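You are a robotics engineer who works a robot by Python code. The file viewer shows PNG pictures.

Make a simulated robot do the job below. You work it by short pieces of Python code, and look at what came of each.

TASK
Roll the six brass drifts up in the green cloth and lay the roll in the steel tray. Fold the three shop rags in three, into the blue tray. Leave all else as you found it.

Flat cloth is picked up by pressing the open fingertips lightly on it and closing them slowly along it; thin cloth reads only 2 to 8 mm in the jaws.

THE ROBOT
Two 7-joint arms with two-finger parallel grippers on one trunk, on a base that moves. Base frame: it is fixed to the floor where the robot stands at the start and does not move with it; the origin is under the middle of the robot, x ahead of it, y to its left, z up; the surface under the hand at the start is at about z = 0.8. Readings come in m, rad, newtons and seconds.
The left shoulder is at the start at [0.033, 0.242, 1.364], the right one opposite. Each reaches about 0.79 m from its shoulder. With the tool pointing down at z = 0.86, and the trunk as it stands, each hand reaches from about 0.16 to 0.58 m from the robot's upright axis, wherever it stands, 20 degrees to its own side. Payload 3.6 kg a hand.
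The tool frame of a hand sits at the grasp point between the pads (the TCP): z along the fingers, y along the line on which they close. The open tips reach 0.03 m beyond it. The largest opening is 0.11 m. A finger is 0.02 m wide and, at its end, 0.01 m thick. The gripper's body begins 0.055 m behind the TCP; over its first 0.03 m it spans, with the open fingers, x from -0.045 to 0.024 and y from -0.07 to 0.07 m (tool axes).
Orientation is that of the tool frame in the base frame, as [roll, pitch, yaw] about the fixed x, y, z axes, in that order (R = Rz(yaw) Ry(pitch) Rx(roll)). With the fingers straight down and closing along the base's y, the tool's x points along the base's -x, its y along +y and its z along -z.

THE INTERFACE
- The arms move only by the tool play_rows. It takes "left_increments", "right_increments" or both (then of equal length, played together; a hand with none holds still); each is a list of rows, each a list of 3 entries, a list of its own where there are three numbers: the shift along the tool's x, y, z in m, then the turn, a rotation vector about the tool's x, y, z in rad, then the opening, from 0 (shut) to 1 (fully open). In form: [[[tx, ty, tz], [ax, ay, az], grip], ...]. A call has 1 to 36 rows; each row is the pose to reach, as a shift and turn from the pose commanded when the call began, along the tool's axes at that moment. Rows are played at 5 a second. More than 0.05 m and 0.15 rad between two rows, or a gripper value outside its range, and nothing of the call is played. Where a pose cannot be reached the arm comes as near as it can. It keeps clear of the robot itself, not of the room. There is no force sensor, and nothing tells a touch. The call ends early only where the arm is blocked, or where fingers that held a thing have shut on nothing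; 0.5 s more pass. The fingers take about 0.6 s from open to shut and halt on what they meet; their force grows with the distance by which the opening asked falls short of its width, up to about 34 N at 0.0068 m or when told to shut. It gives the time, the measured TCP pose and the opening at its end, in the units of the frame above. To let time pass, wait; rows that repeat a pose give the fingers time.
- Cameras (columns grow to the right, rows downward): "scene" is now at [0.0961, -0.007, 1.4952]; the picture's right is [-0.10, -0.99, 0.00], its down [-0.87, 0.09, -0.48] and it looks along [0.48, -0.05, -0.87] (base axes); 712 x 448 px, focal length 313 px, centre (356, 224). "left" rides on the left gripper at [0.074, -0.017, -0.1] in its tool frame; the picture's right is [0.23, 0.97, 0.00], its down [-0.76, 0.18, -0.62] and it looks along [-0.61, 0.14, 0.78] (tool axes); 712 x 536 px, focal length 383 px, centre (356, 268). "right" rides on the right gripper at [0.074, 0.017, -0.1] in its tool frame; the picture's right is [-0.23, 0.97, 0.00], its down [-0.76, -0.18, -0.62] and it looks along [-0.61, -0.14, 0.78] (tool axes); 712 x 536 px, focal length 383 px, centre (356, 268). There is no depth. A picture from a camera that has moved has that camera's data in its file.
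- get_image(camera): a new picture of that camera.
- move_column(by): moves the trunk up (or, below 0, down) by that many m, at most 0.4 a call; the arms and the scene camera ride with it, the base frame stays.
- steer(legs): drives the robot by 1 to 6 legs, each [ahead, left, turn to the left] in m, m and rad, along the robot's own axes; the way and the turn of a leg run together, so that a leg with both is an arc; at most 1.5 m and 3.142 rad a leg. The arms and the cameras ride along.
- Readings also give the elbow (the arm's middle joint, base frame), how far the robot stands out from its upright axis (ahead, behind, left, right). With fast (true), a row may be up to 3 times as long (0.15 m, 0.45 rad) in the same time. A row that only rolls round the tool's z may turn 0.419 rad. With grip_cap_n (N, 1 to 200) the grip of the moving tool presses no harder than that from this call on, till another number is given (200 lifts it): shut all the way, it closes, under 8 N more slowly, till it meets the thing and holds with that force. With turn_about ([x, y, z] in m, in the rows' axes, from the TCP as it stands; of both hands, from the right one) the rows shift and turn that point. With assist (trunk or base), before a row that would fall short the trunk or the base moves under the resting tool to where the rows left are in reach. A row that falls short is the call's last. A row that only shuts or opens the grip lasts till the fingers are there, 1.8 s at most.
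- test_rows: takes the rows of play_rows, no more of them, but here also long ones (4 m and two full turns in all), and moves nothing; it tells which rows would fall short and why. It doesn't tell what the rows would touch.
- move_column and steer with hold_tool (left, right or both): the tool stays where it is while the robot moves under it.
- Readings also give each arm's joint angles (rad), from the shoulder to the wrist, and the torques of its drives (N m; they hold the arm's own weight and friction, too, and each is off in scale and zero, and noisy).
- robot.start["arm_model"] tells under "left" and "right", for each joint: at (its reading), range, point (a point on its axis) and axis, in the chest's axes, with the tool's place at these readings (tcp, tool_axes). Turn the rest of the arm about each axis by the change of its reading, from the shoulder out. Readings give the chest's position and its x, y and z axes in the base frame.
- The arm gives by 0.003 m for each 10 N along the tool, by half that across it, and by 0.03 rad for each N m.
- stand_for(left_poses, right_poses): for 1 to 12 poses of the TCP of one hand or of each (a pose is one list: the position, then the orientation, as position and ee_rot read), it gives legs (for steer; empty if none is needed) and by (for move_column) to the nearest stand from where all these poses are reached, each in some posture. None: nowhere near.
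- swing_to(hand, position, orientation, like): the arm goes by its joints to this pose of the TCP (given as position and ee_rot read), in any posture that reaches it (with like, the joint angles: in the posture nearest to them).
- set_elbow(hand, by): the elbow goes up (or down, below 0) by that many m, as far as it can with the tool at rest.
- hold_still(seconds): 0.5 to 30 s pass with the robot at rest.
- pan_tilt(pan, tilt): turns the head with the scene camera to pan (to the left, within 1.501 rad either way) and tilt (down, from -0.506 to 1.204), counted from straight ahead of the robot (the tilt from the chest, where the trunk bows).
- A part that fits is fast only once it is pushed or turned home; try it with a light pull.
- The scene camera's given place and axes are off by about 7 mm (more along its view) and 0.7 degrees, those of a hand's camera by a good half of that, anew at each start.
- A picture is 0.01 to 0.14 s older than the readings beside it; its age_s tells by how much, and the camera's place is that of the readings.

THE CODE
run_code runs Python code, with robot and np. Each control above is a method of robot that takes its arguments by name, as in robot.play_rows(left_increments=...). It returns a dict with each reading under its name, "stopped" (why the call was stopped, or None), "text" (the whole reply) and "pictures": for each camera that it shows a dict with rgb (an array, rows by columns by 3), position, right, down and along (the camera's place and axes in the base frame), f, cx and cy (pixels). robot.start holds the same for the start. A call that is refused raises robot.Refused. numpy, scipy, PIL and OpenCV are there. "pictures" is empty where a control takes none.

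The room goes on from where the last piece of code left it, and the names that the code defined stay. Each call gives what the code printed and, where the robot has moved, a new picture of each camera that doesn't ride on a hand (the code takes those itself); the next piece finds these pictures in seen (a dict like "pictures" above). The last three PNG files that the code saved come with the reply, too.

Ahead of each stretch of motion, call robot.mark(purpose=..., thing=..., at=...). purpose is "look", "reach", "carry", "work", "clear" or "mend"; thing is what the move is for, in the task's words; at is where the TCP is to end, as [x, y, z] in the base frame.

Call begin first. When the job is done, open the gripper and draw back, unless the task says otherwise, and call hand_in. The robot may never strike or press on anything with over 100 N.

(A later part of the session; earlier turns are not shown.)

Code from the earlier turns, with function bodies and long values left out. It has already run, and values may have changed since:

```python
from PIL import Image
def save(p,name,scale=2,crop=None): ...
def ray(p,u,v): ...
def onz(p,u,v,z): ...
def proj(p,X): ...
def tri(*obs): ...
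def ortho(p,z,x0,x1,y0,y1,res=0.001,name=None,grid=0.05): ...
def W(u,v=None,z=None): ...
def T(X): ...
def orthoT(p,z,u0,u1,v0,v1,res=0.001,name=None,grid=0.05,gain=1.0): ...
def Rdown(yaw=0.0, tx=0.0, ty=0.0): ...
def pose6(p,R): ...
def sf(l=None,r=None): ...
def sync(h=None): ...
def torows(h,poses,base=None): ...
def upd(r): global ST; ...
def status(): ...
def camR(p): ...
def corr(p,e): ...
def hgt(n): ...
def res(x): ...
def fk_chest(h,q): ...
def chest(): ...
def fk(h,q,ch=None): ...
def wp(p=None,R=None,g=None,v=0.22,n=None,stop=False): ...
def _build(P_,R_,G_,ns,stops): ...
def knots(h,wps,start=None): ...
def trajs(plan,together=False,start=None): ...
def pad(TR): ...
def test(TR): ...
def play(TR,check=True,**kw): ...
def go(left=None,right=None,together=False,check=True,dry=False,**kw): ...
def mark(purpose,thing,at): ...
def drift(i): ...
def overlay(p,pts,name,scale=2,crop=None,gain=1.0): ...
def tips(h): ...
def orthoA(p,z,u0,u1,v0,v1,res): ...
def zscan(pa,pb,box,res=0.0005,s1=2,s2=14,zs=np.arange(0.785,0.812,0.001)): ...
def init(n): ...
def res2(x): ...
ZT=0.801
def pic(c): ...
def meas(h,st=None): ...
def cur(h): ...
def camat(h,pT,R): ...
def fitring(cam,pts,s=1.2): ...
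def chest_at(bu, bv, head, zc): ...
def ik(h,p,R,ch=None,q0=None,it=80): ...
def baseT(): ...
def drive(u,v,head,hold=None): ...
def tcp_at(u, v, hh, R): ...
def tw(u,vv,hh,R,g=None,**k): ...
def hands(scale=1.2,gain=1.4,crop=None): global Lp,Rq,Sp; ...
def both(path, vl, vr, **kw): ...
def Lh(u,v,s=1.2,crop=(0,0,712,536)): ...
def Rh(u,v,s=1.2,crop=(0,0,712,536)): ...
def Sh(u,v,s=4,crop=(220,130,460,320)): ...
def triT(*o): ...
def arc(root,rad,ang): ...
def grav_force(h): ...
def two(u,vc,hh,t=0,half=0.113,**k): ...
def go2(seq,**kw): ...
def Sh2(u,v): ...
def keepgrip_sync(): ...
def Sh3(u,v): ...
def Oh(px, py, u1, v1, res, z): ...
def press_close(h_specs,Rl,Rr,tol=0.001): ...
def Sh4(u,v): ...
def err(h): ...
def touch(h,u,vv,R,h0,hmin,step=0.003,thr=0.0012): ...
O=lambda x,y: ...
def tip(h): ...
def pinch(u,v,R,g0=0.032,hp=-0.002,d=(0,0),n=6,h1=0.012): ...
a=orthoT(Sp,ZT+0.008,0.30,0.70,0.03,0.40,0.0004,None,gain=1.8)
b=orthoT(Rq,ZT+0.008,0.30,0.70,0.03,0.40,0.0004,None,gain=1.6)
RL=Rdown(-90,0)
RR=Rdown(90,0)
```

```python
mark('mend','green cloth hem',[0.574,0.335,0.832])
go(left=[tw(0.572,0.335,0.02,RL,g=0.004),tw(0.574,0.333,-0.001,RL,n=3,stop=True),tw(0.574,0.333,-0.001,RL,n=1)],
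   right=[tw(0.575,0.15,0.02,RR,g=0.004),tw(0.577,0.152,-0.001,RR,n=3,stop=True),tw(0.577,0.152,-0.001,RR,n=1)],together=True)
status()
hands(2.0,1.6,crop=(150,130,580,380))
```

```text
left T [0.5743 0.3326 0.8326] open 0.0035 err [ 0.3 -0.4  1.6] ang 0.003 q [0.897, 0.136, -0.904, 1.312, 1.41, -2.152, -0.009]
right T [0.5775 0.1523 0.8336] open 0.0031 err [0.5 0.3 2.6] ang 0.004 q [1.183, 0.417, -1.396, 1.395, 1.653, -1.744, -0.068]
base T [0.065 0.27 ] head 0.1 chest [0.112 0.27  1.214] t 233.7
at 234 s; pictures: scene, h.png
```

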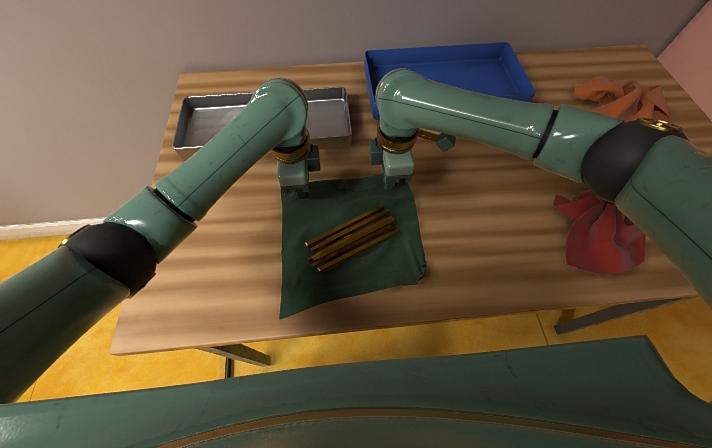

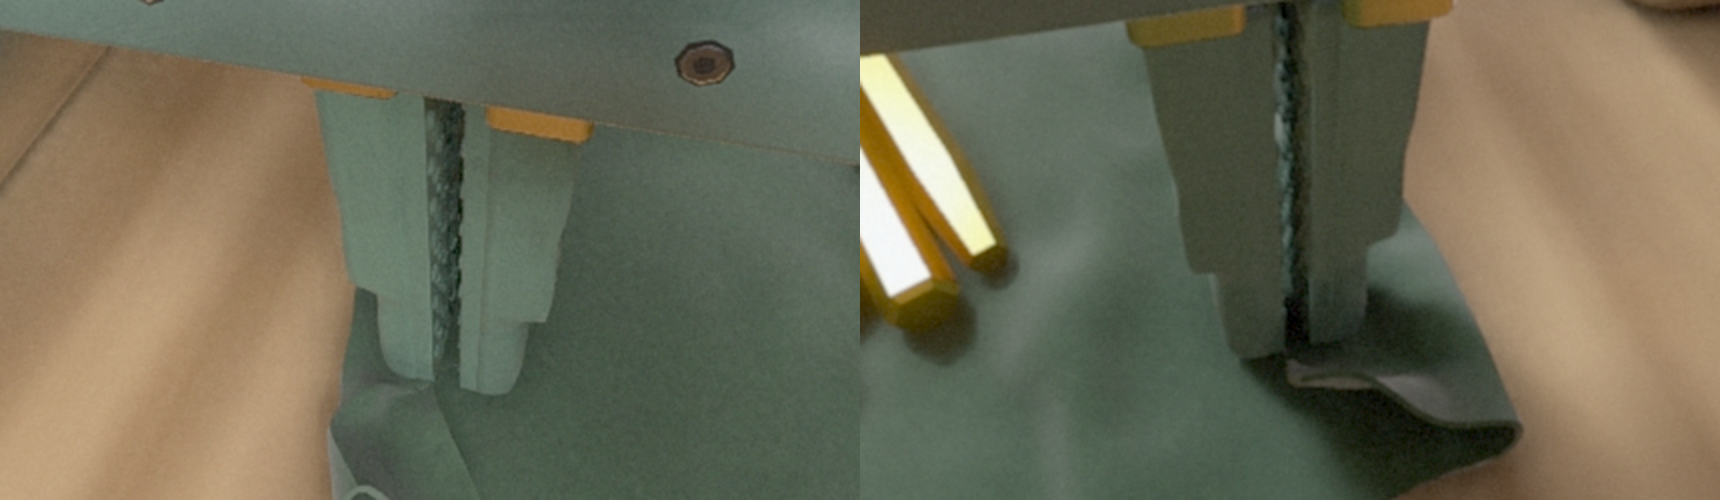

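```python
mark('mend','green cloth hem',[0.606,0.335,0.832])
go(left=[tw(0.574+0.032,0.333,-0.0006,RL,g=0.068,n=8,stop=True),tw(0.606,0.336,0.02,RL,n=2),tw(0.56,0.40,0.09,RL,g=0.02)],
   right=[tw(0.577+0.033,0.152,0.0002,RR,g=0.070,n=8,stop=True),tw(0.61,0.15,0.02,RR,n=2),tw(0.55,0.10,0.09,RR,g=0.09)],together=True)
hands(1.2,1.6)
orthoT(Sp,ZT+0.003,0.30,0.72,0.03,0.45,0.0004,'o.png',gain=1.8)
```

```text
at 237 s; pictures: scene, h.png, o.png
```

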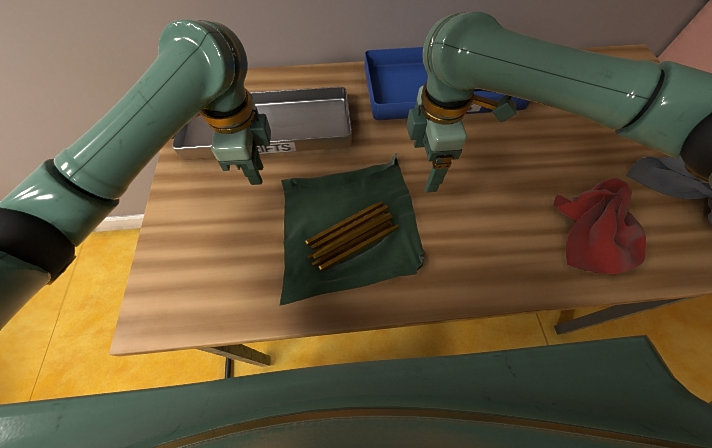

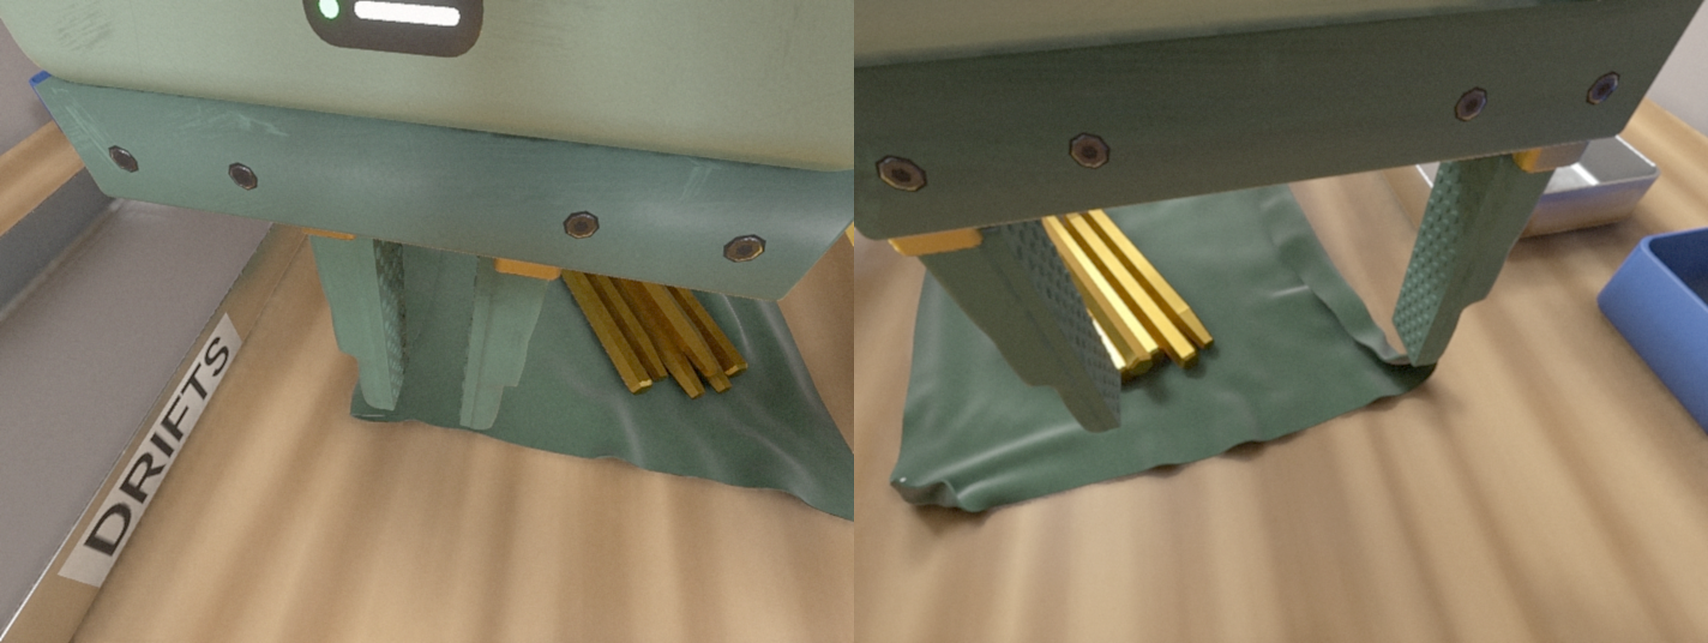

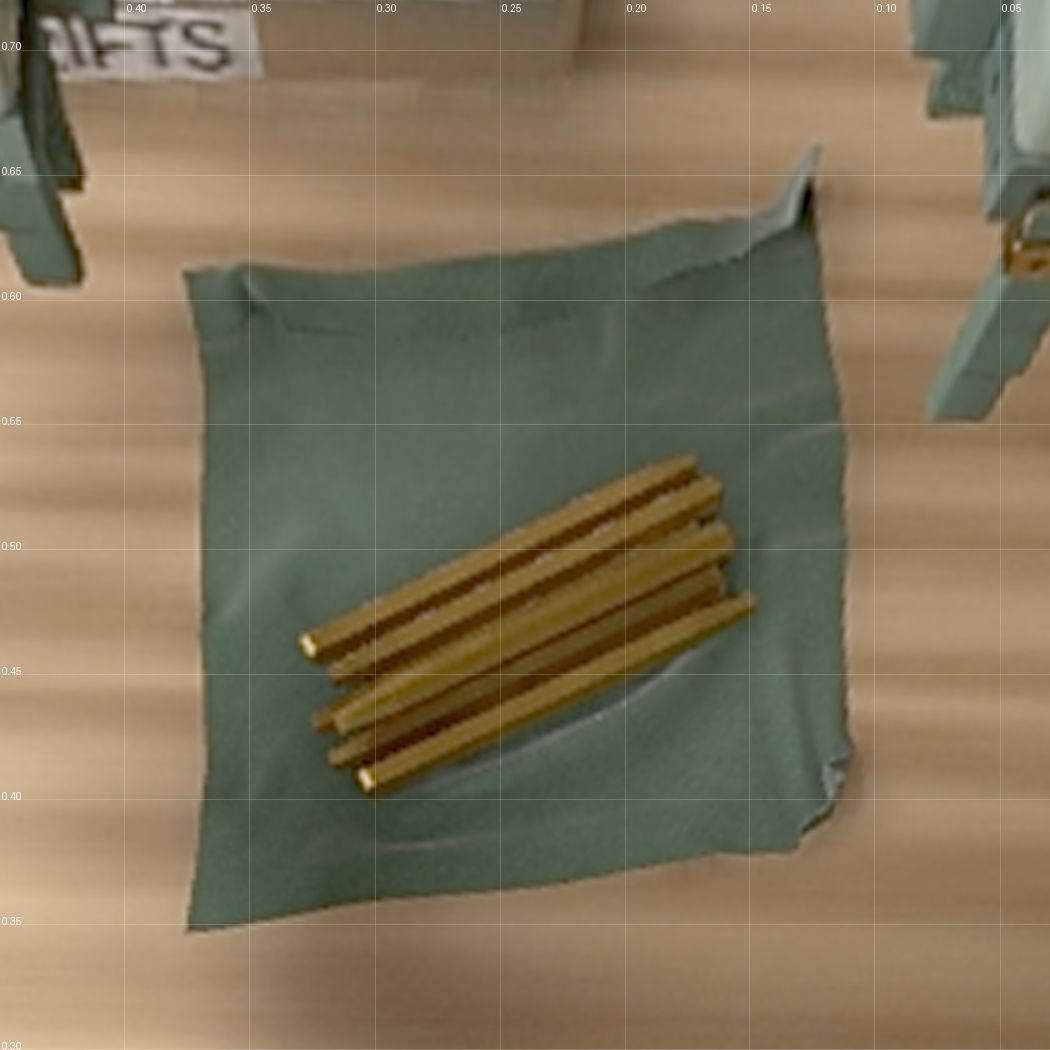

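```python
def cage(c,ang,hh,half=0.06,**k):
    a=np.array([np.sin(np.radians(ang)),-np.cos(np.radians(ang))]); c=np.array(c)
    l=c-half*a; r=c+half*a
    return tw(l[0],l[1],hh,Rdown(-90+ang,0),**k),tw(r[0],r[1],hh,Rdown(90+ang,0),**k)
c0=(0.468,0.2385)
seq=[cage(c0,25,0.045,g=0.094),cage(c0,25,0.0045,n=3,stop=True),cage(c0,25,0.0045,g=0.07,n=2),
     cage((0.465,0.24),13,0.0045,g=0.066,n=4),cage((0.462,0.241),2,0.0045,g=0.062,n=4,stop=True),cage((0.462,0.241),2,0.0045,g=0.054,n=2,stop=True)]
go2(seq,dry=True)
mark('mend','brass drifts',[0.462,0.30,0.836])
go2(seq,grip_cap_n=10)
status()
hands(1.2,1.6)
```

```text
(True, 'every row is in reach', 20)
left T [0.4612 0.3007 0.8359] open 0.0601 err [ 1.3 -0.3 -0.6] ang 0.005 q [0.831, 0.253, -1.148, 1.754, 1.571, -2.255, 0.492]
right T [0.465  0.181  0.8351] open 0.0601 err [ 0.9 -0.  -1.4] ang 0.005 q [1.103, 0.504, -1.471, 1.848, 1.611, -1.848, 0.311]
base T [0.065 0.27 ] head 0.1 chest [0.114 0.27  1.213] t 250.2
at 250 s; pictures: scene, h.png
```

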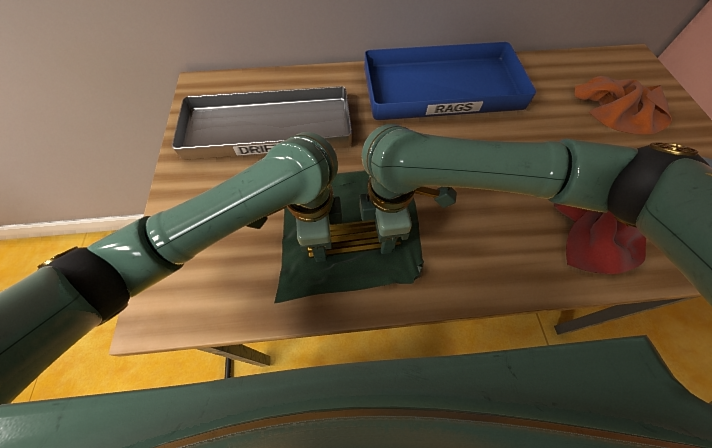

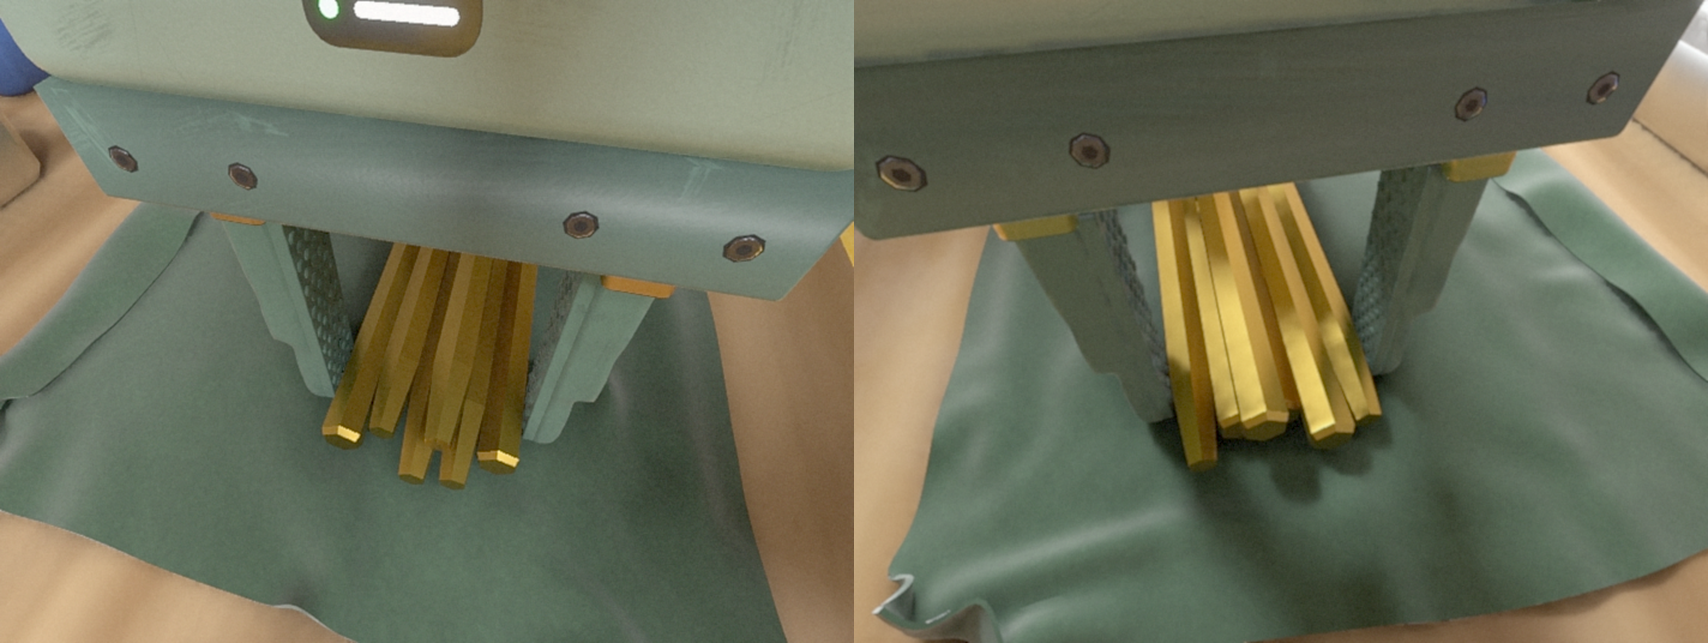

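```python
a=orthoT(Lp,ZT+0.003,0.32,0.66,0.25,0.42,0.0004,None,gain=1.6); b=orthoT(Rq,ZT+0.003,0.32,0.66,0.06,0.23,0.0004,None,gain=1.6); c=orthoT(Sp,ZT+0.003,0.32,0.66,0.06,0.42,0.0004,None,gain=1.8)
Image.fromarray(np.hstack([np.array(a),np.array(b),np.array(c)])).save('o.png')
```

```text
at 250 s; pictures: o.png
```

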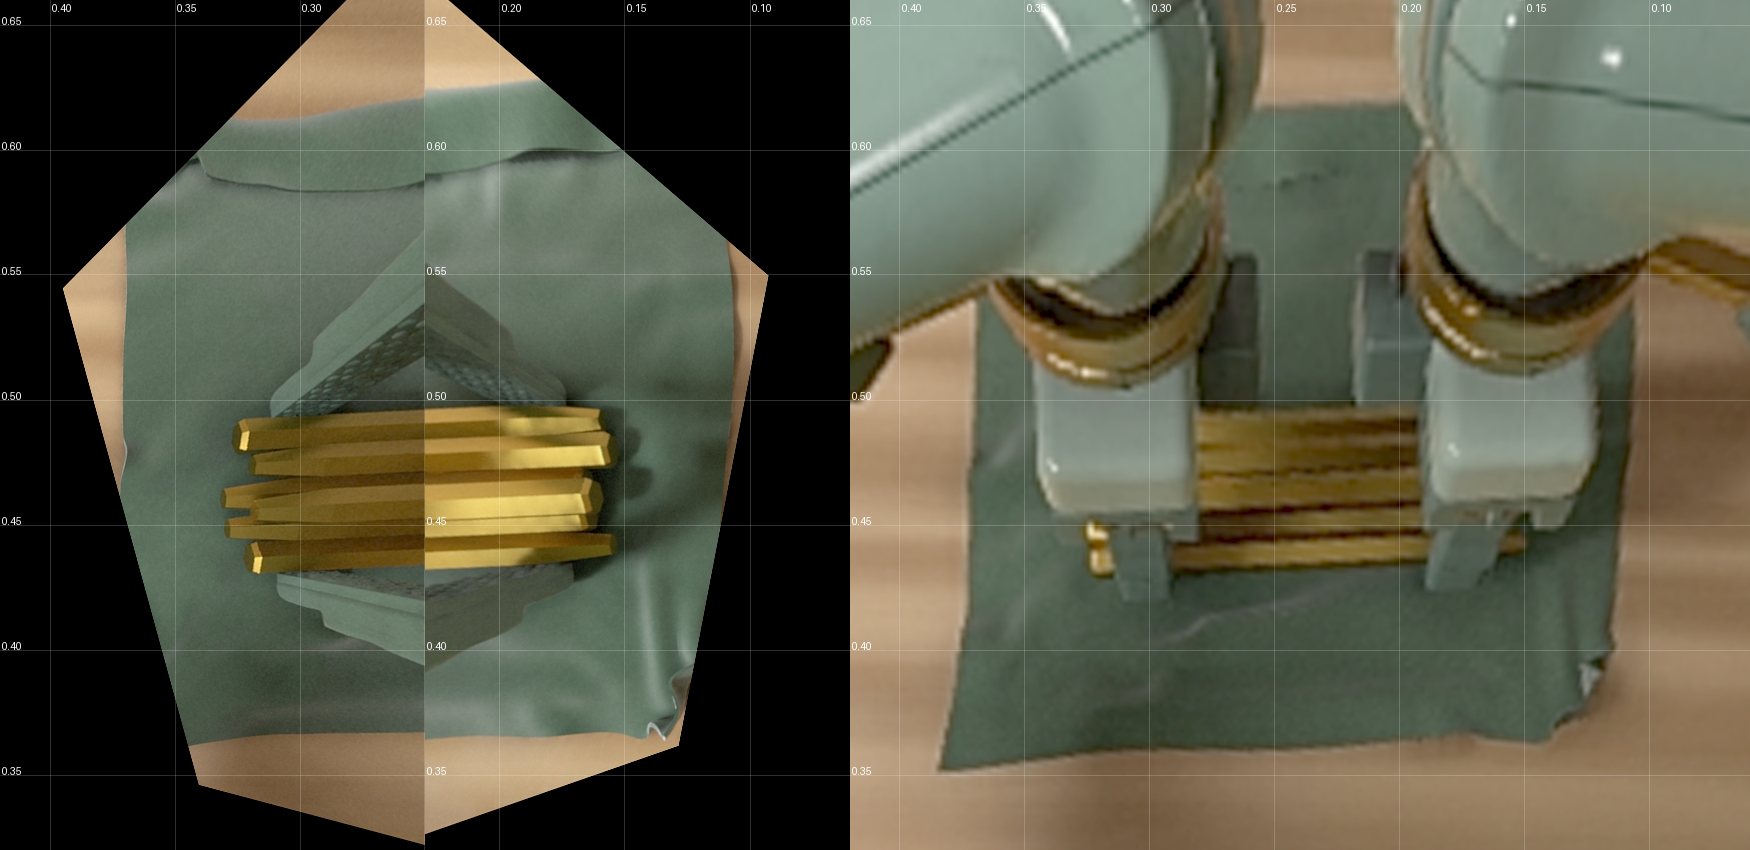

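```python
mark('clear','brass drifts',[0.46,0.30,0.87])
l1=cage((0.462,0.241),2,0.0045,g=0.074,n=2); l2=cage((0.462,0.241),2,0.04,g=0.074,n=2)
go(left=[l1[0],l2[0],tw(0.375,0.385,0.035,RL,g=0.036)],right=[l1[1],l2[1],tw(0.375,0.10,0.035,RR,g=0.05)],together=True,grip_cap_n=200)
hands(1.2,1.6)
overlay(Rq,[],None,4,crop=(220,170,500,380),gain=1.7).rotate(180).save('a.png')
a=orthoT(Lp,ZT+0.003,0.33,0.47,0.30,0.42,0.0002,None,gain=1.6,grid=0.02); b=orthoT(Rq,ZT+0.003,0.33,0.47,0.08,0.20,0.0002,None,gain=1.6,grid=0.02); c=orthoT(Sp,ZT+0.003,0.33,0.47,0.08,0.20,0.0002,None,gain=1.8,grid=0.02)
Image.fromarray(np.hstack([np.array(a),np.array(b),np.array(c)])).save('o.png')
```

```text
at 253 s; pictures: scene, h.png, a.png, o.png
```

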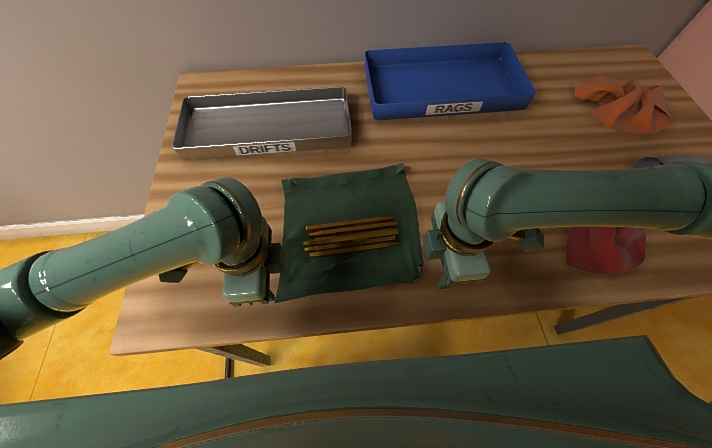

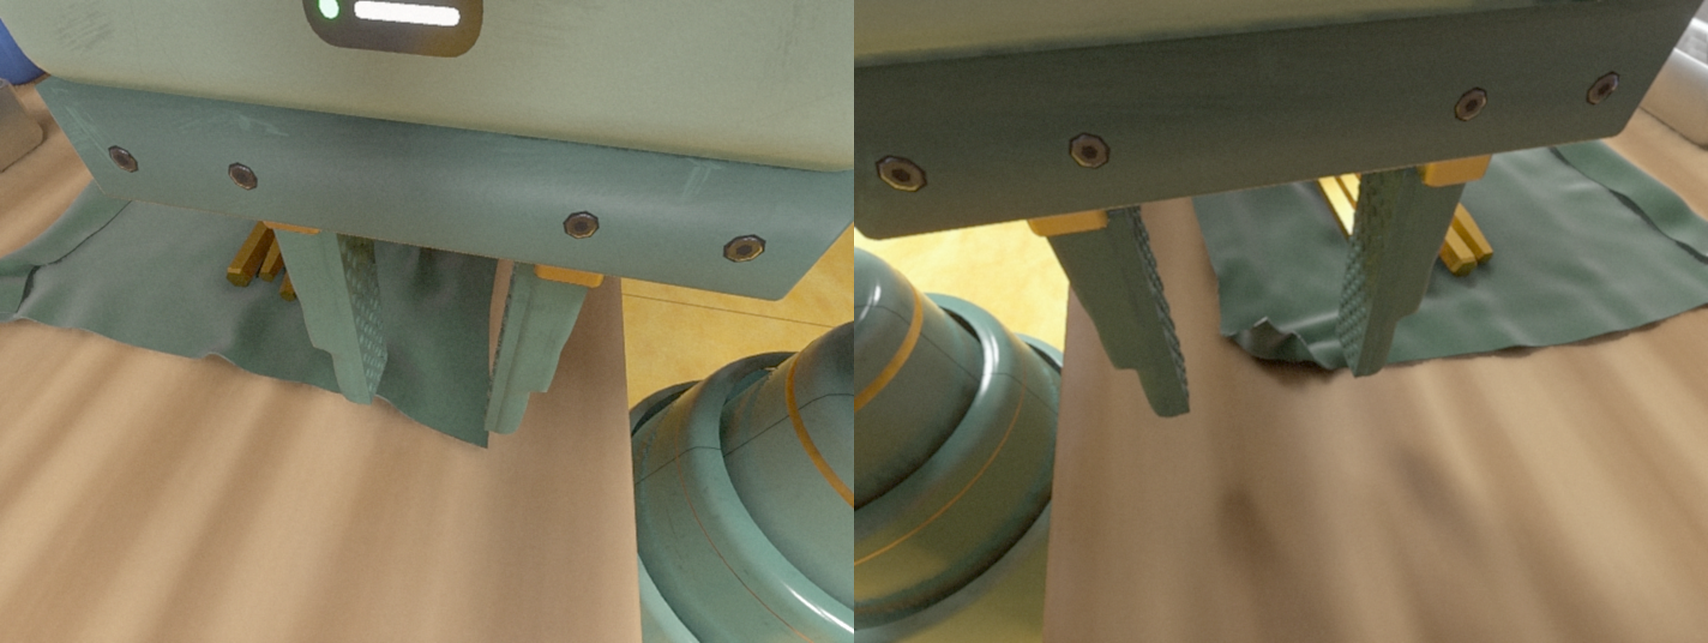

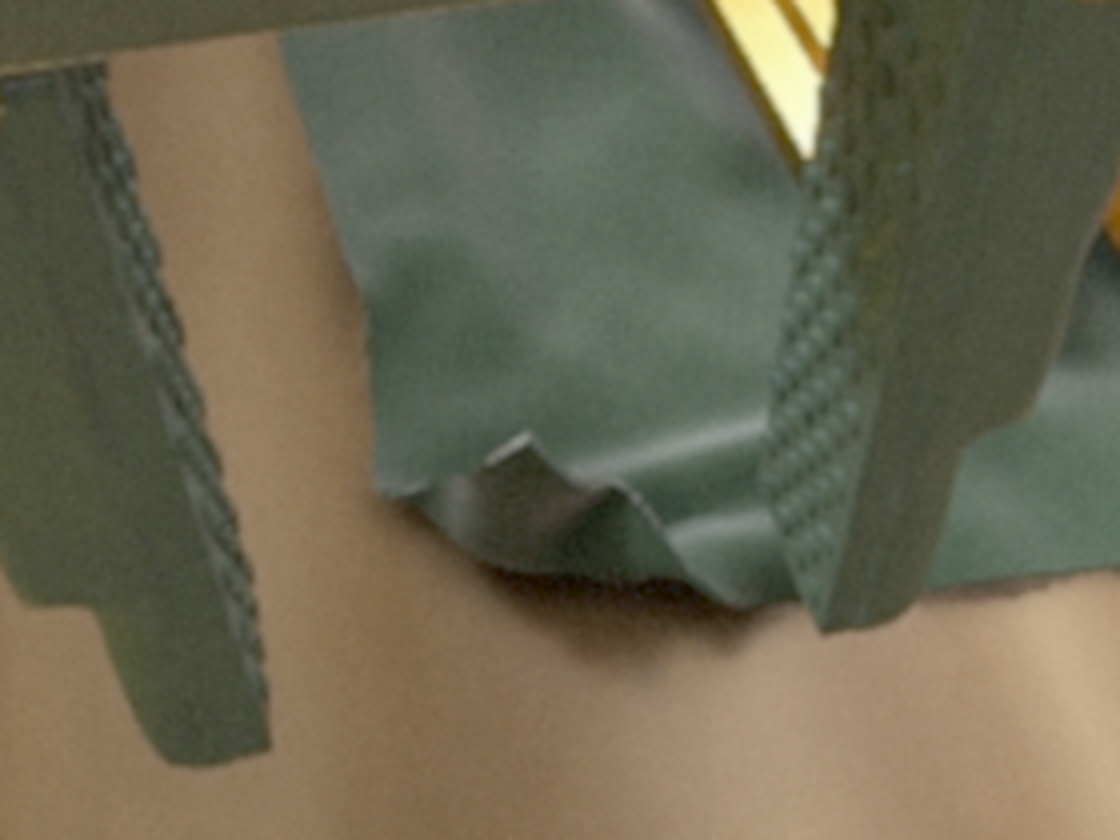

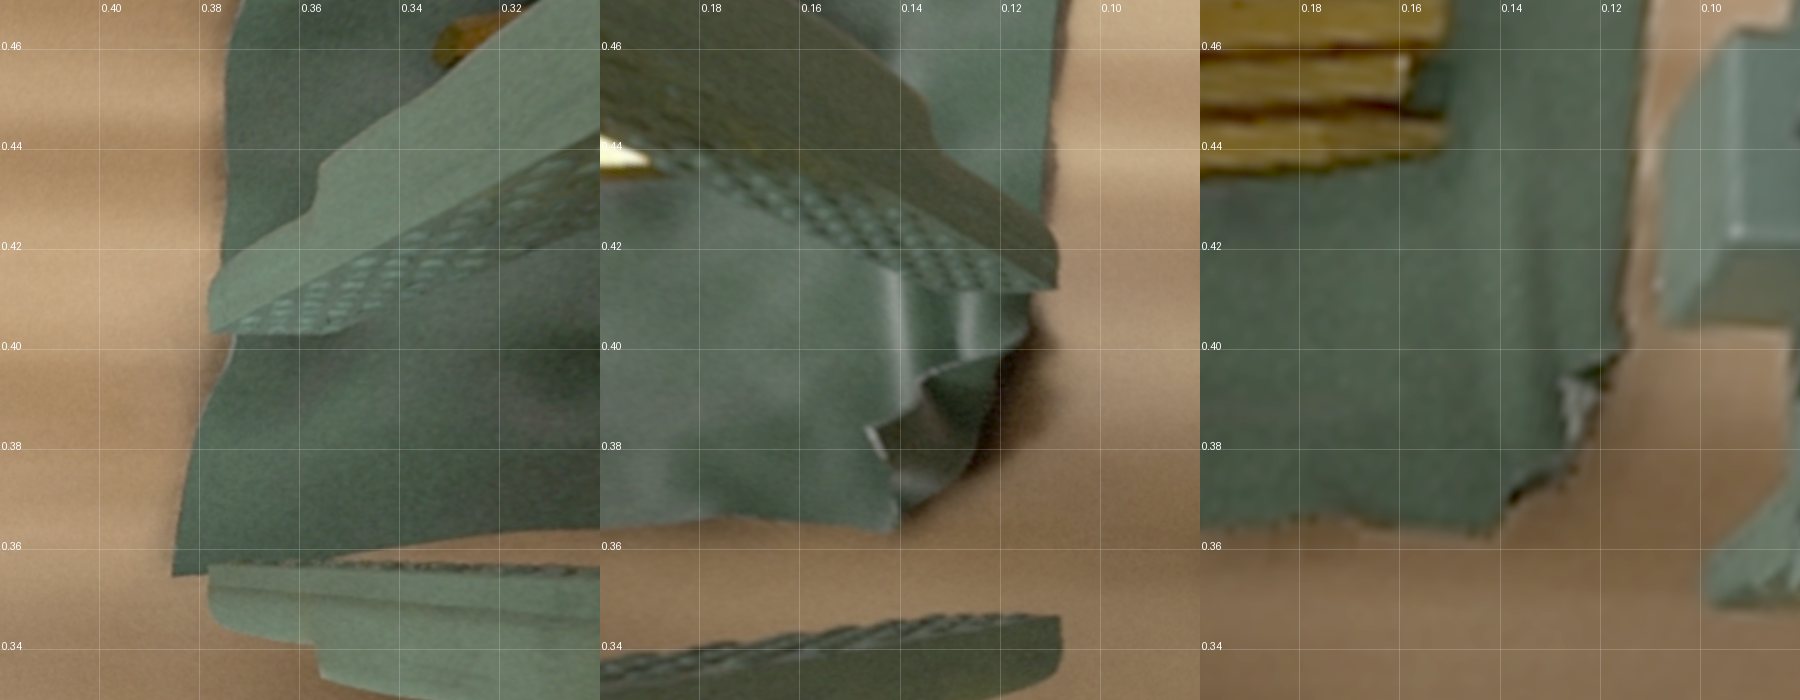

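```python
mark('work','green cloth',[0.372,0.372,0.83])
R2=Rdown(125,0)
L=[tw(0.372,0.372,0.012,RL,g=0.024,n=3),tw(0.372,0.372,-0.0018,RL,n=3,stop=True),tw(0.372,0.372,-0.0018,RL,n=1),tw(0.374,0.372,-0.0018,RL,g=0.004,n=5),tw(0.374,0.372,-0.0013,RL,g=0,n=2,stop=True),
   tw(0.385,0.372,0.025,RL,n=3),tw(0.42,0.371,0.05,RL,n=4)]
Rr=[tw(0.383,0.128,0.028,R2,g=0.036,n=3),tw(0.383,0.129,0.006,R2,n=3,stop=True),tw(0.383,0.129,0.006,R2,n=1),tw(0.383,0.129,0.006,R2,g=0.004,n=5),tw(0.383,0.129,0.006,R2,g=0,n=2,stop=True),
   tw(0.385,0.124,0.03,Rdown(112,0),n=3),tw(0.42,0.122,0.058,Rdown(100,0),n=4)]
go(left=L,right=Rr,together=True)
status()
hands(1.2,1.6)
overlay(Sp,[],'b.png',6,crop=(255,155,450,315),gain=1.8)
```

```text
left T [0.4206 0.3707 0.8821] open 0.002 err [ 0.6 -0.3  0.1] ang 0.005 q [0.869, 0.515, -1.15, 2.114, 1.806, -2.358, 0.649]
right T [0.4206 0.1224 0.8896] open 0.002 err [ 0.6  0.4 -0.4] ang 0.004 q [1.176, 0.75, -1.47, 2.187, 1.733, -1.922, 0.293]
base T [0.065 0.27 ] head 0.1 chest [0.113 0.27  1.213] t 259.6
at 260 s; pictures: scene, h.png, b.png
```

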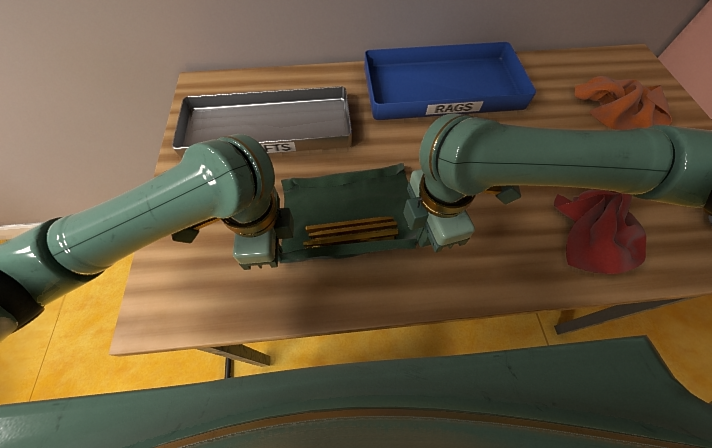

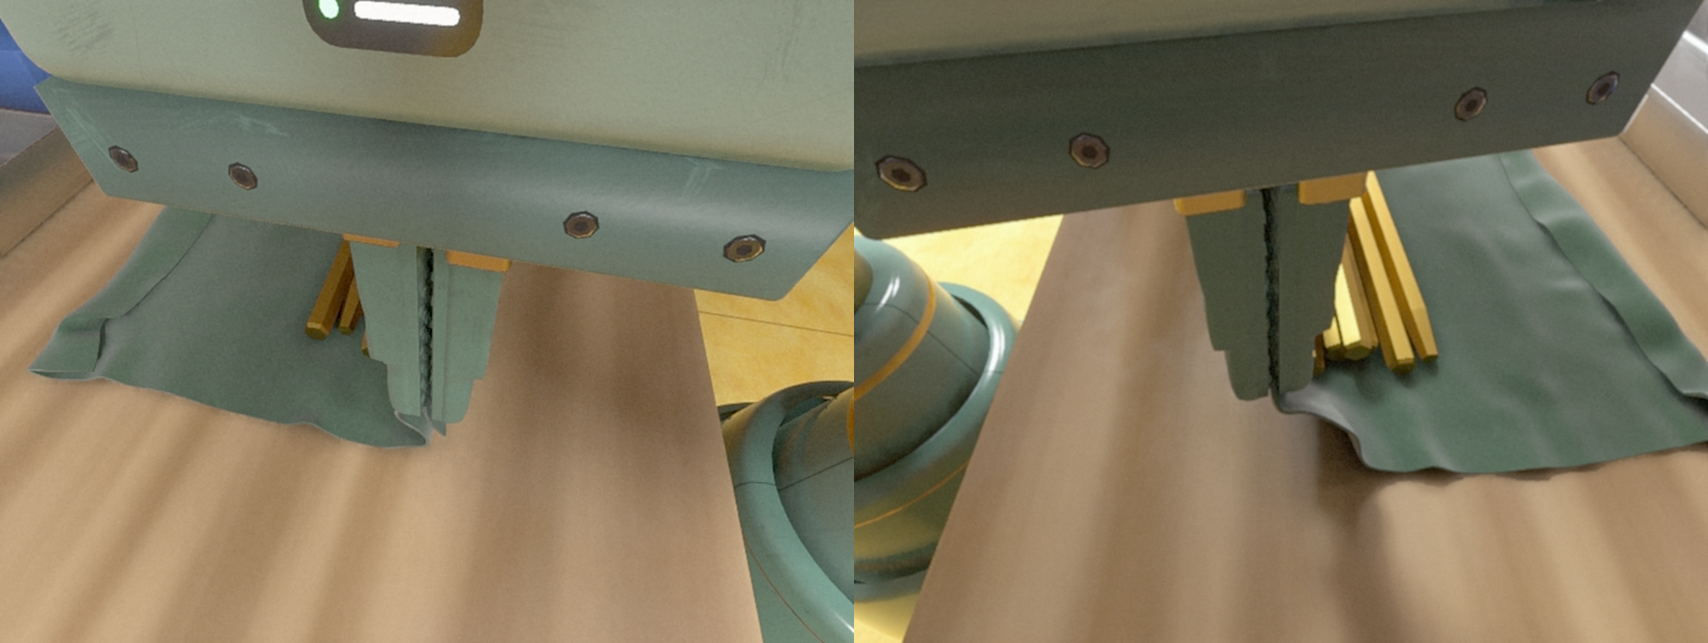

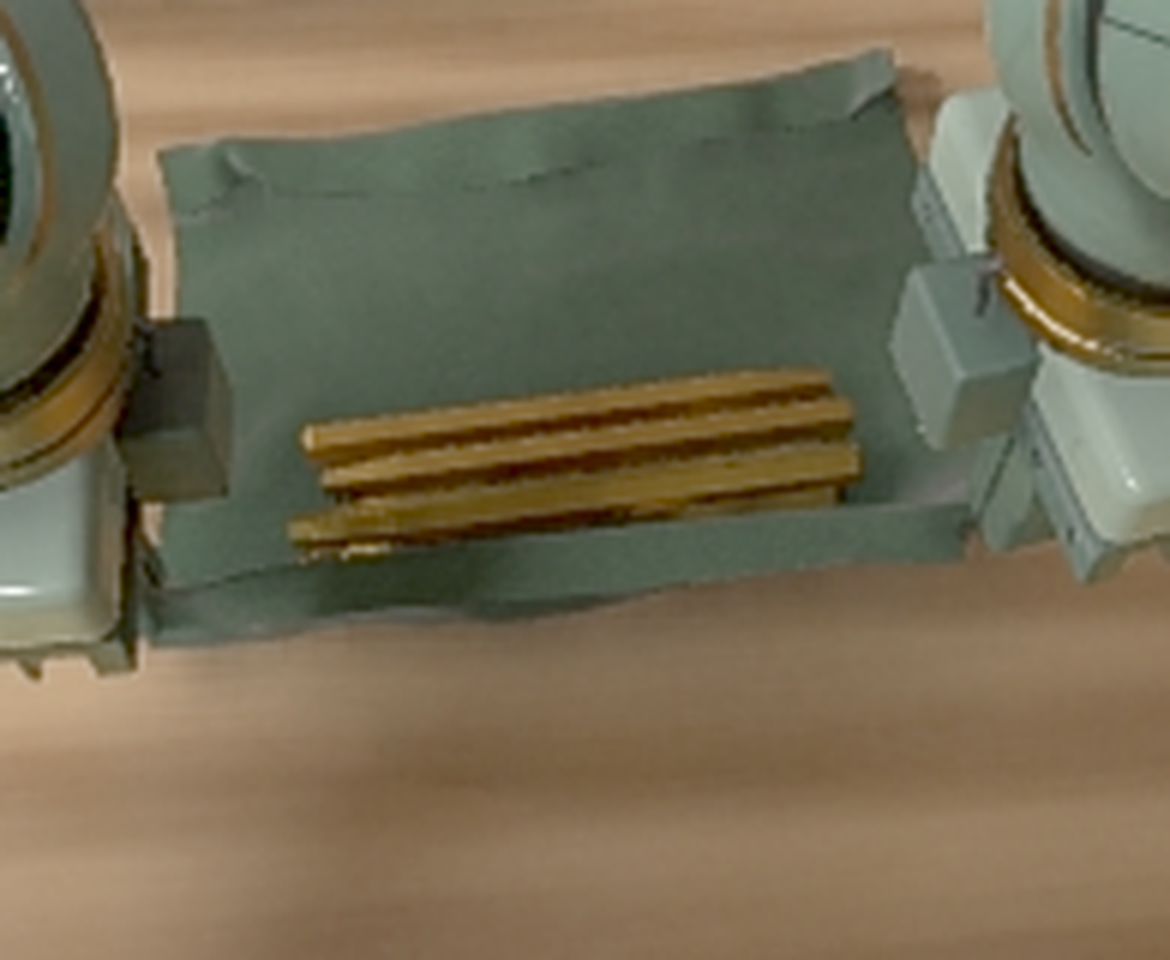

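```python
mark('work','green cloth',[0.455,0.372,0.905])
go(left=[tw(0.44,0.372,0.066,RL,n=3),tw(0.458,0.373,0.074,RL,n=3)],right=[tw(0.44,0.119,0.073,Rdown(95,0),n=3),tw(0.46,0.116,0.079,RR,n=3)],together=True)
status()
hands(1.2,1.6)
overlay(Sp,[],'b.png',6,crop=(255,145,450,305),gain=1.8)
```

```text
left T [0.4595 0.3722 0.906 ] open 0.002 err [ 1.5 -0.8  0. ] ang 0.007 q [0.955, 0.49, -1.103, 2.012, 1.895, -2.379, 0.595]
right T [0.4606 0.1167 0.9103] open 0.002 err [ 0.6  0.7 -0.7] ang 0.002 q [1.255, 0.738, -1.438, 2.073, 1.829, -1.922, 0.367]
base T [0.065 0.27 ] head 0.1 chest [0.113 0.27  1.214] t 261.1
at 261 s; pictures: scene, h.png, b.png
```

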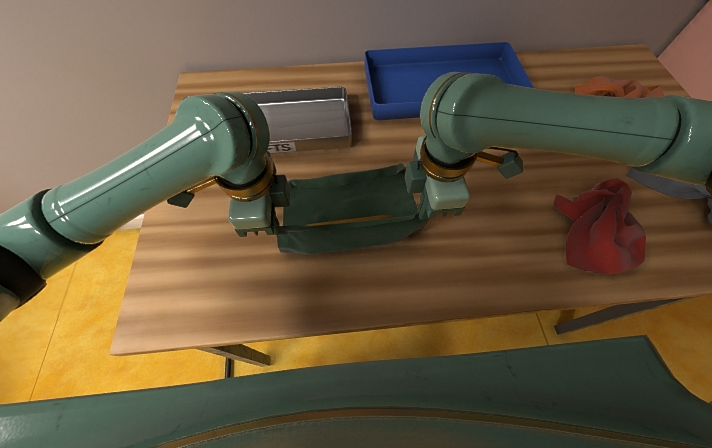

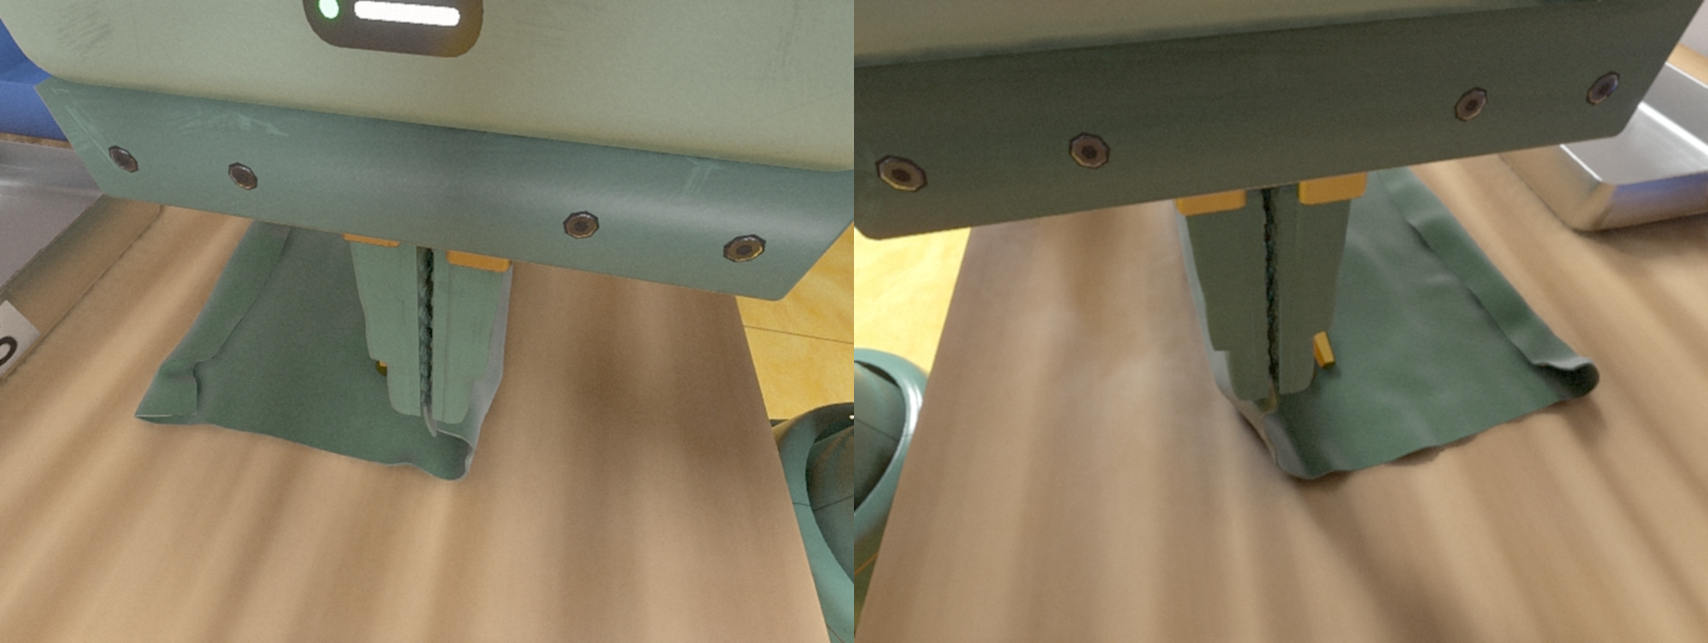

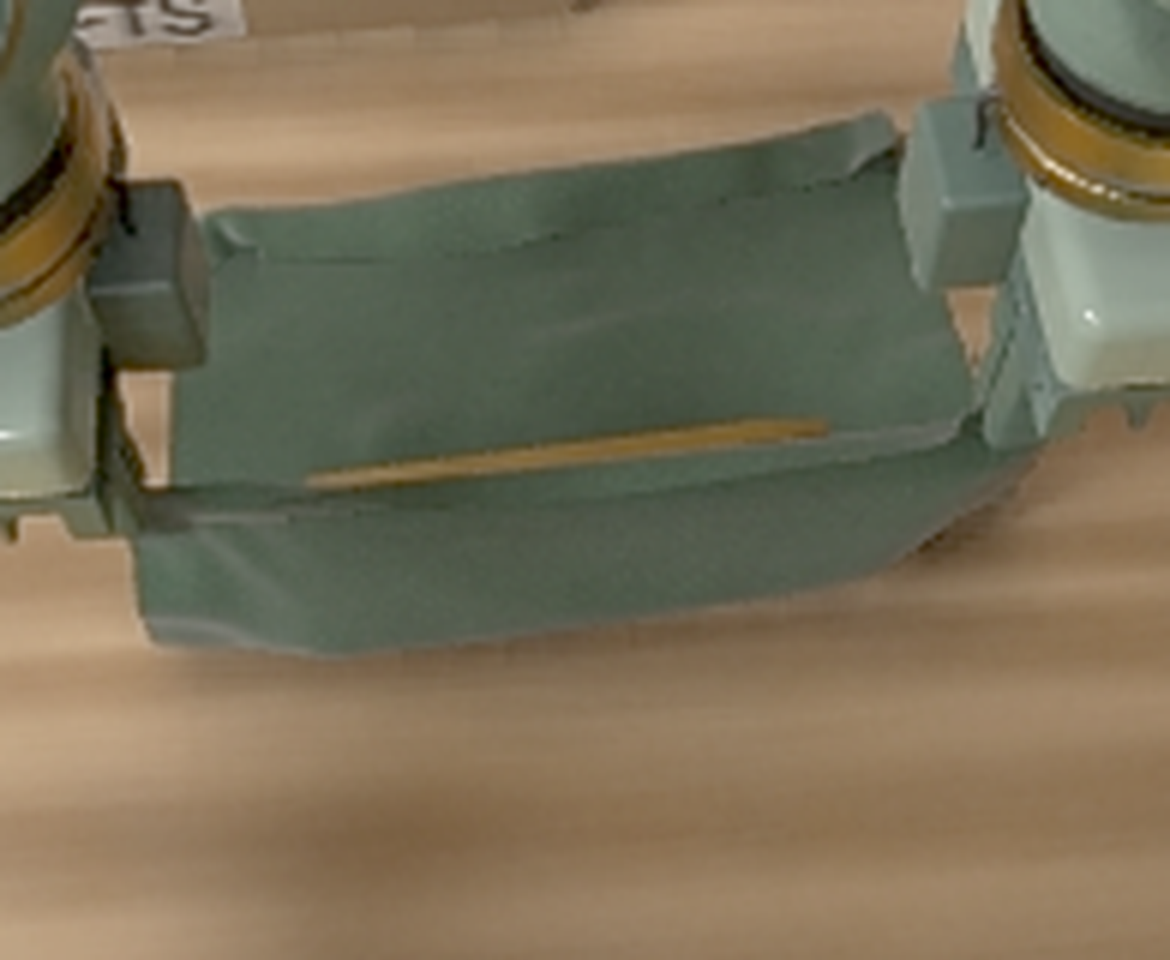

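```python
mark('work','green cloth',[0.502,0.372,0.85])
go(left=[tw(0.486,0.373,0.058,RL,n=3),tw(0.501,0.373,0.034,RL,n=3),tw(0.503,0.373,0.016,RL,n=2)],right=[tw(0.49,0.116,0.062,RR,n=3),tw(0.507,0.116,0.037,RR,n=3),tw(0.509,0.116,0.018,RR,n=2)],together=True)
status()
hands(1.2,1.6)
overlay(Sp,[],'b.png',6,crop=(255,145,450,305),gain=1.8)
```

```text
left T [0.5035 0.3723 0.8486] open 0.002 err [ 0.5 -0.7  0.6] ang 0.007 q [0.82, 0.387, -0.984, 1.751, 1.623, -2.271, 0.264]
right T [0.5096 0.1163 0.8502] open 0.002 err [0.6 0.3 0.2] ang 0.005 q [1.141, 0.648, -1.405, 1.792, 1.669, -1.799, 0.12]
base T [0.065 0.27 ] head 0.1 chest [0.113 0.27  1.213] t 263.1
at 263 s; pictures: scene, h.png, b.png
```

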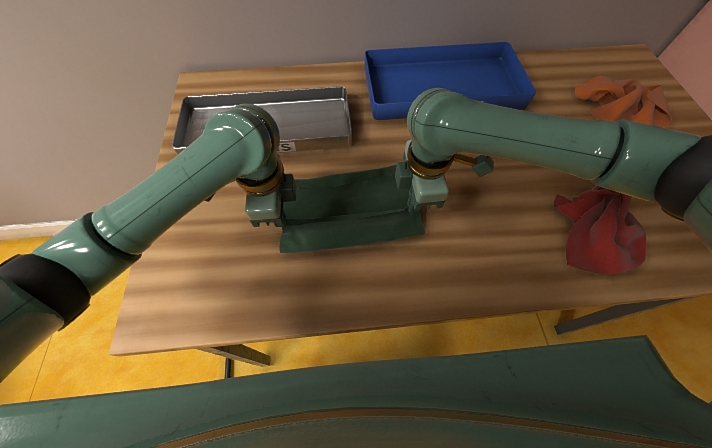

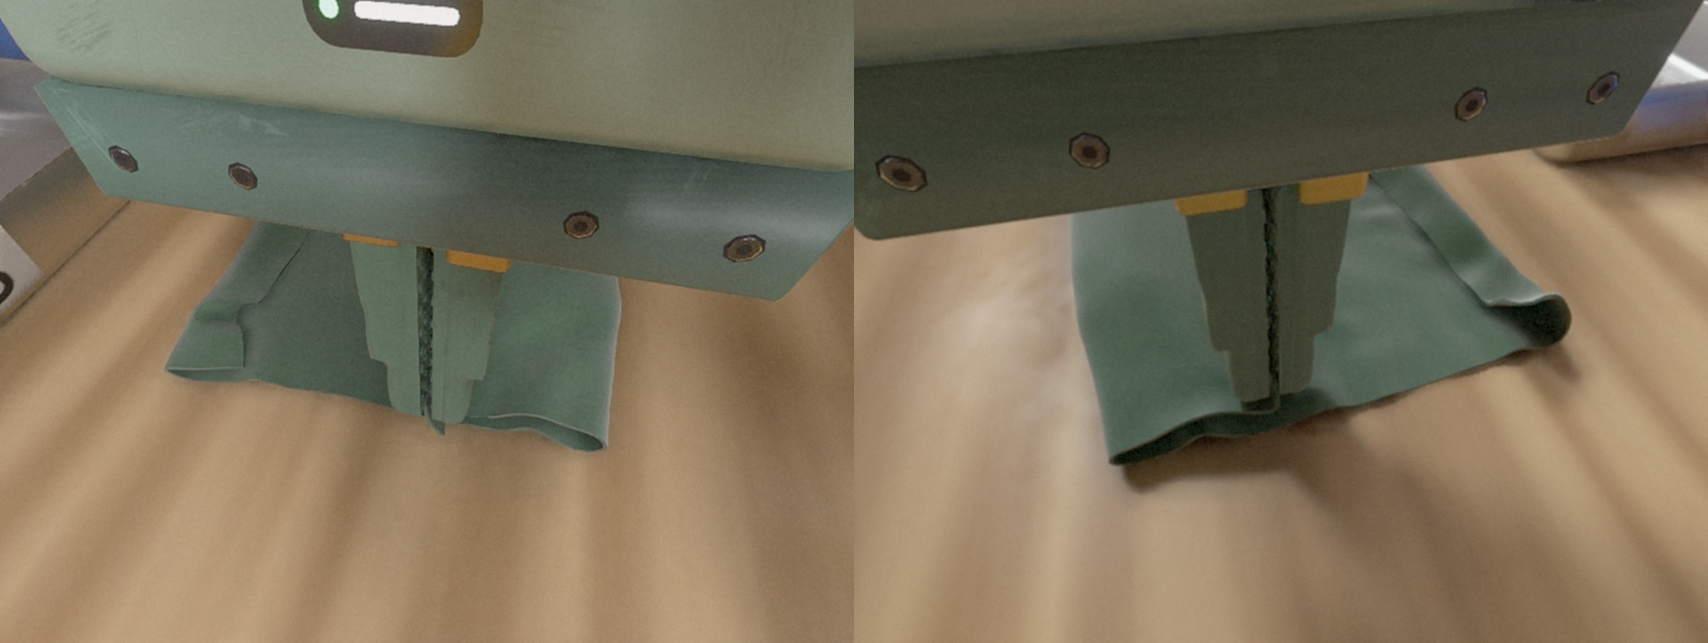

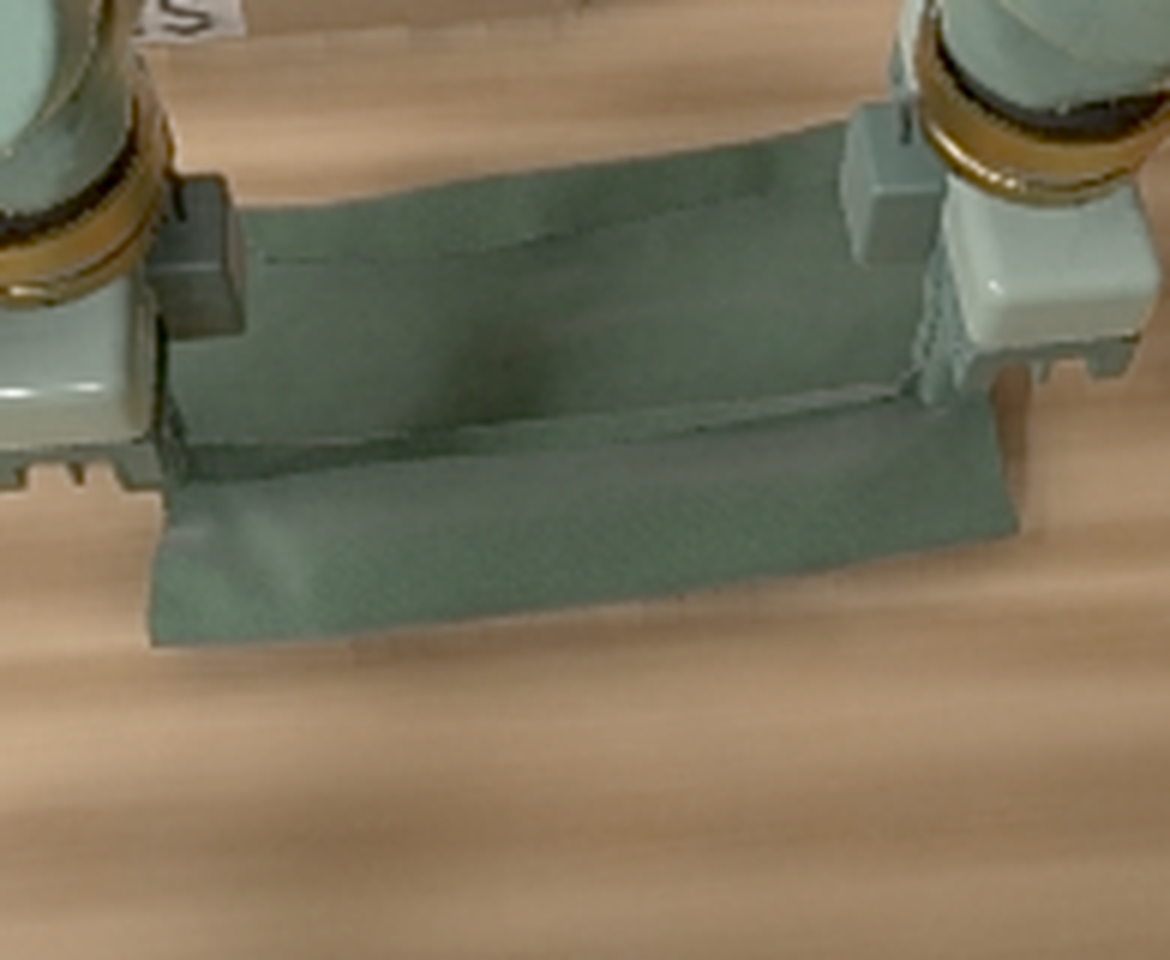

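```python
mark('clear','green cloth',[0.58,0.39,0.88])
go(left=[tw(0.509,0.373,0.011,RL,g=0.018,n=2),tw(0.53,0.376,0.012,RL,g=0.026,n=2),tw(0.545,0.382,0.04,RL,n=2),tw(0.575,0.395,0.055,RL,g=0.034,n=2)],
   right=[tw(0.515,0.116,0.012,RR,g=0.018,n=2),tw(0.536,0.113,0.013,RR,g=0.026,n=2),tw(0.555,0.106,0.04,RR,n=2),tw(0.595,0.095,0.055,RR,g=0.034,n=2)],together=True)
hands(1.2,1.6)
orthoT(Sp,ZT+0.003,0.38,0.70,0.03,0.45,0.0004,'o.png',gain=1.8)
```

```text
at 265 s; pictures: scene, h.png, o.png
```

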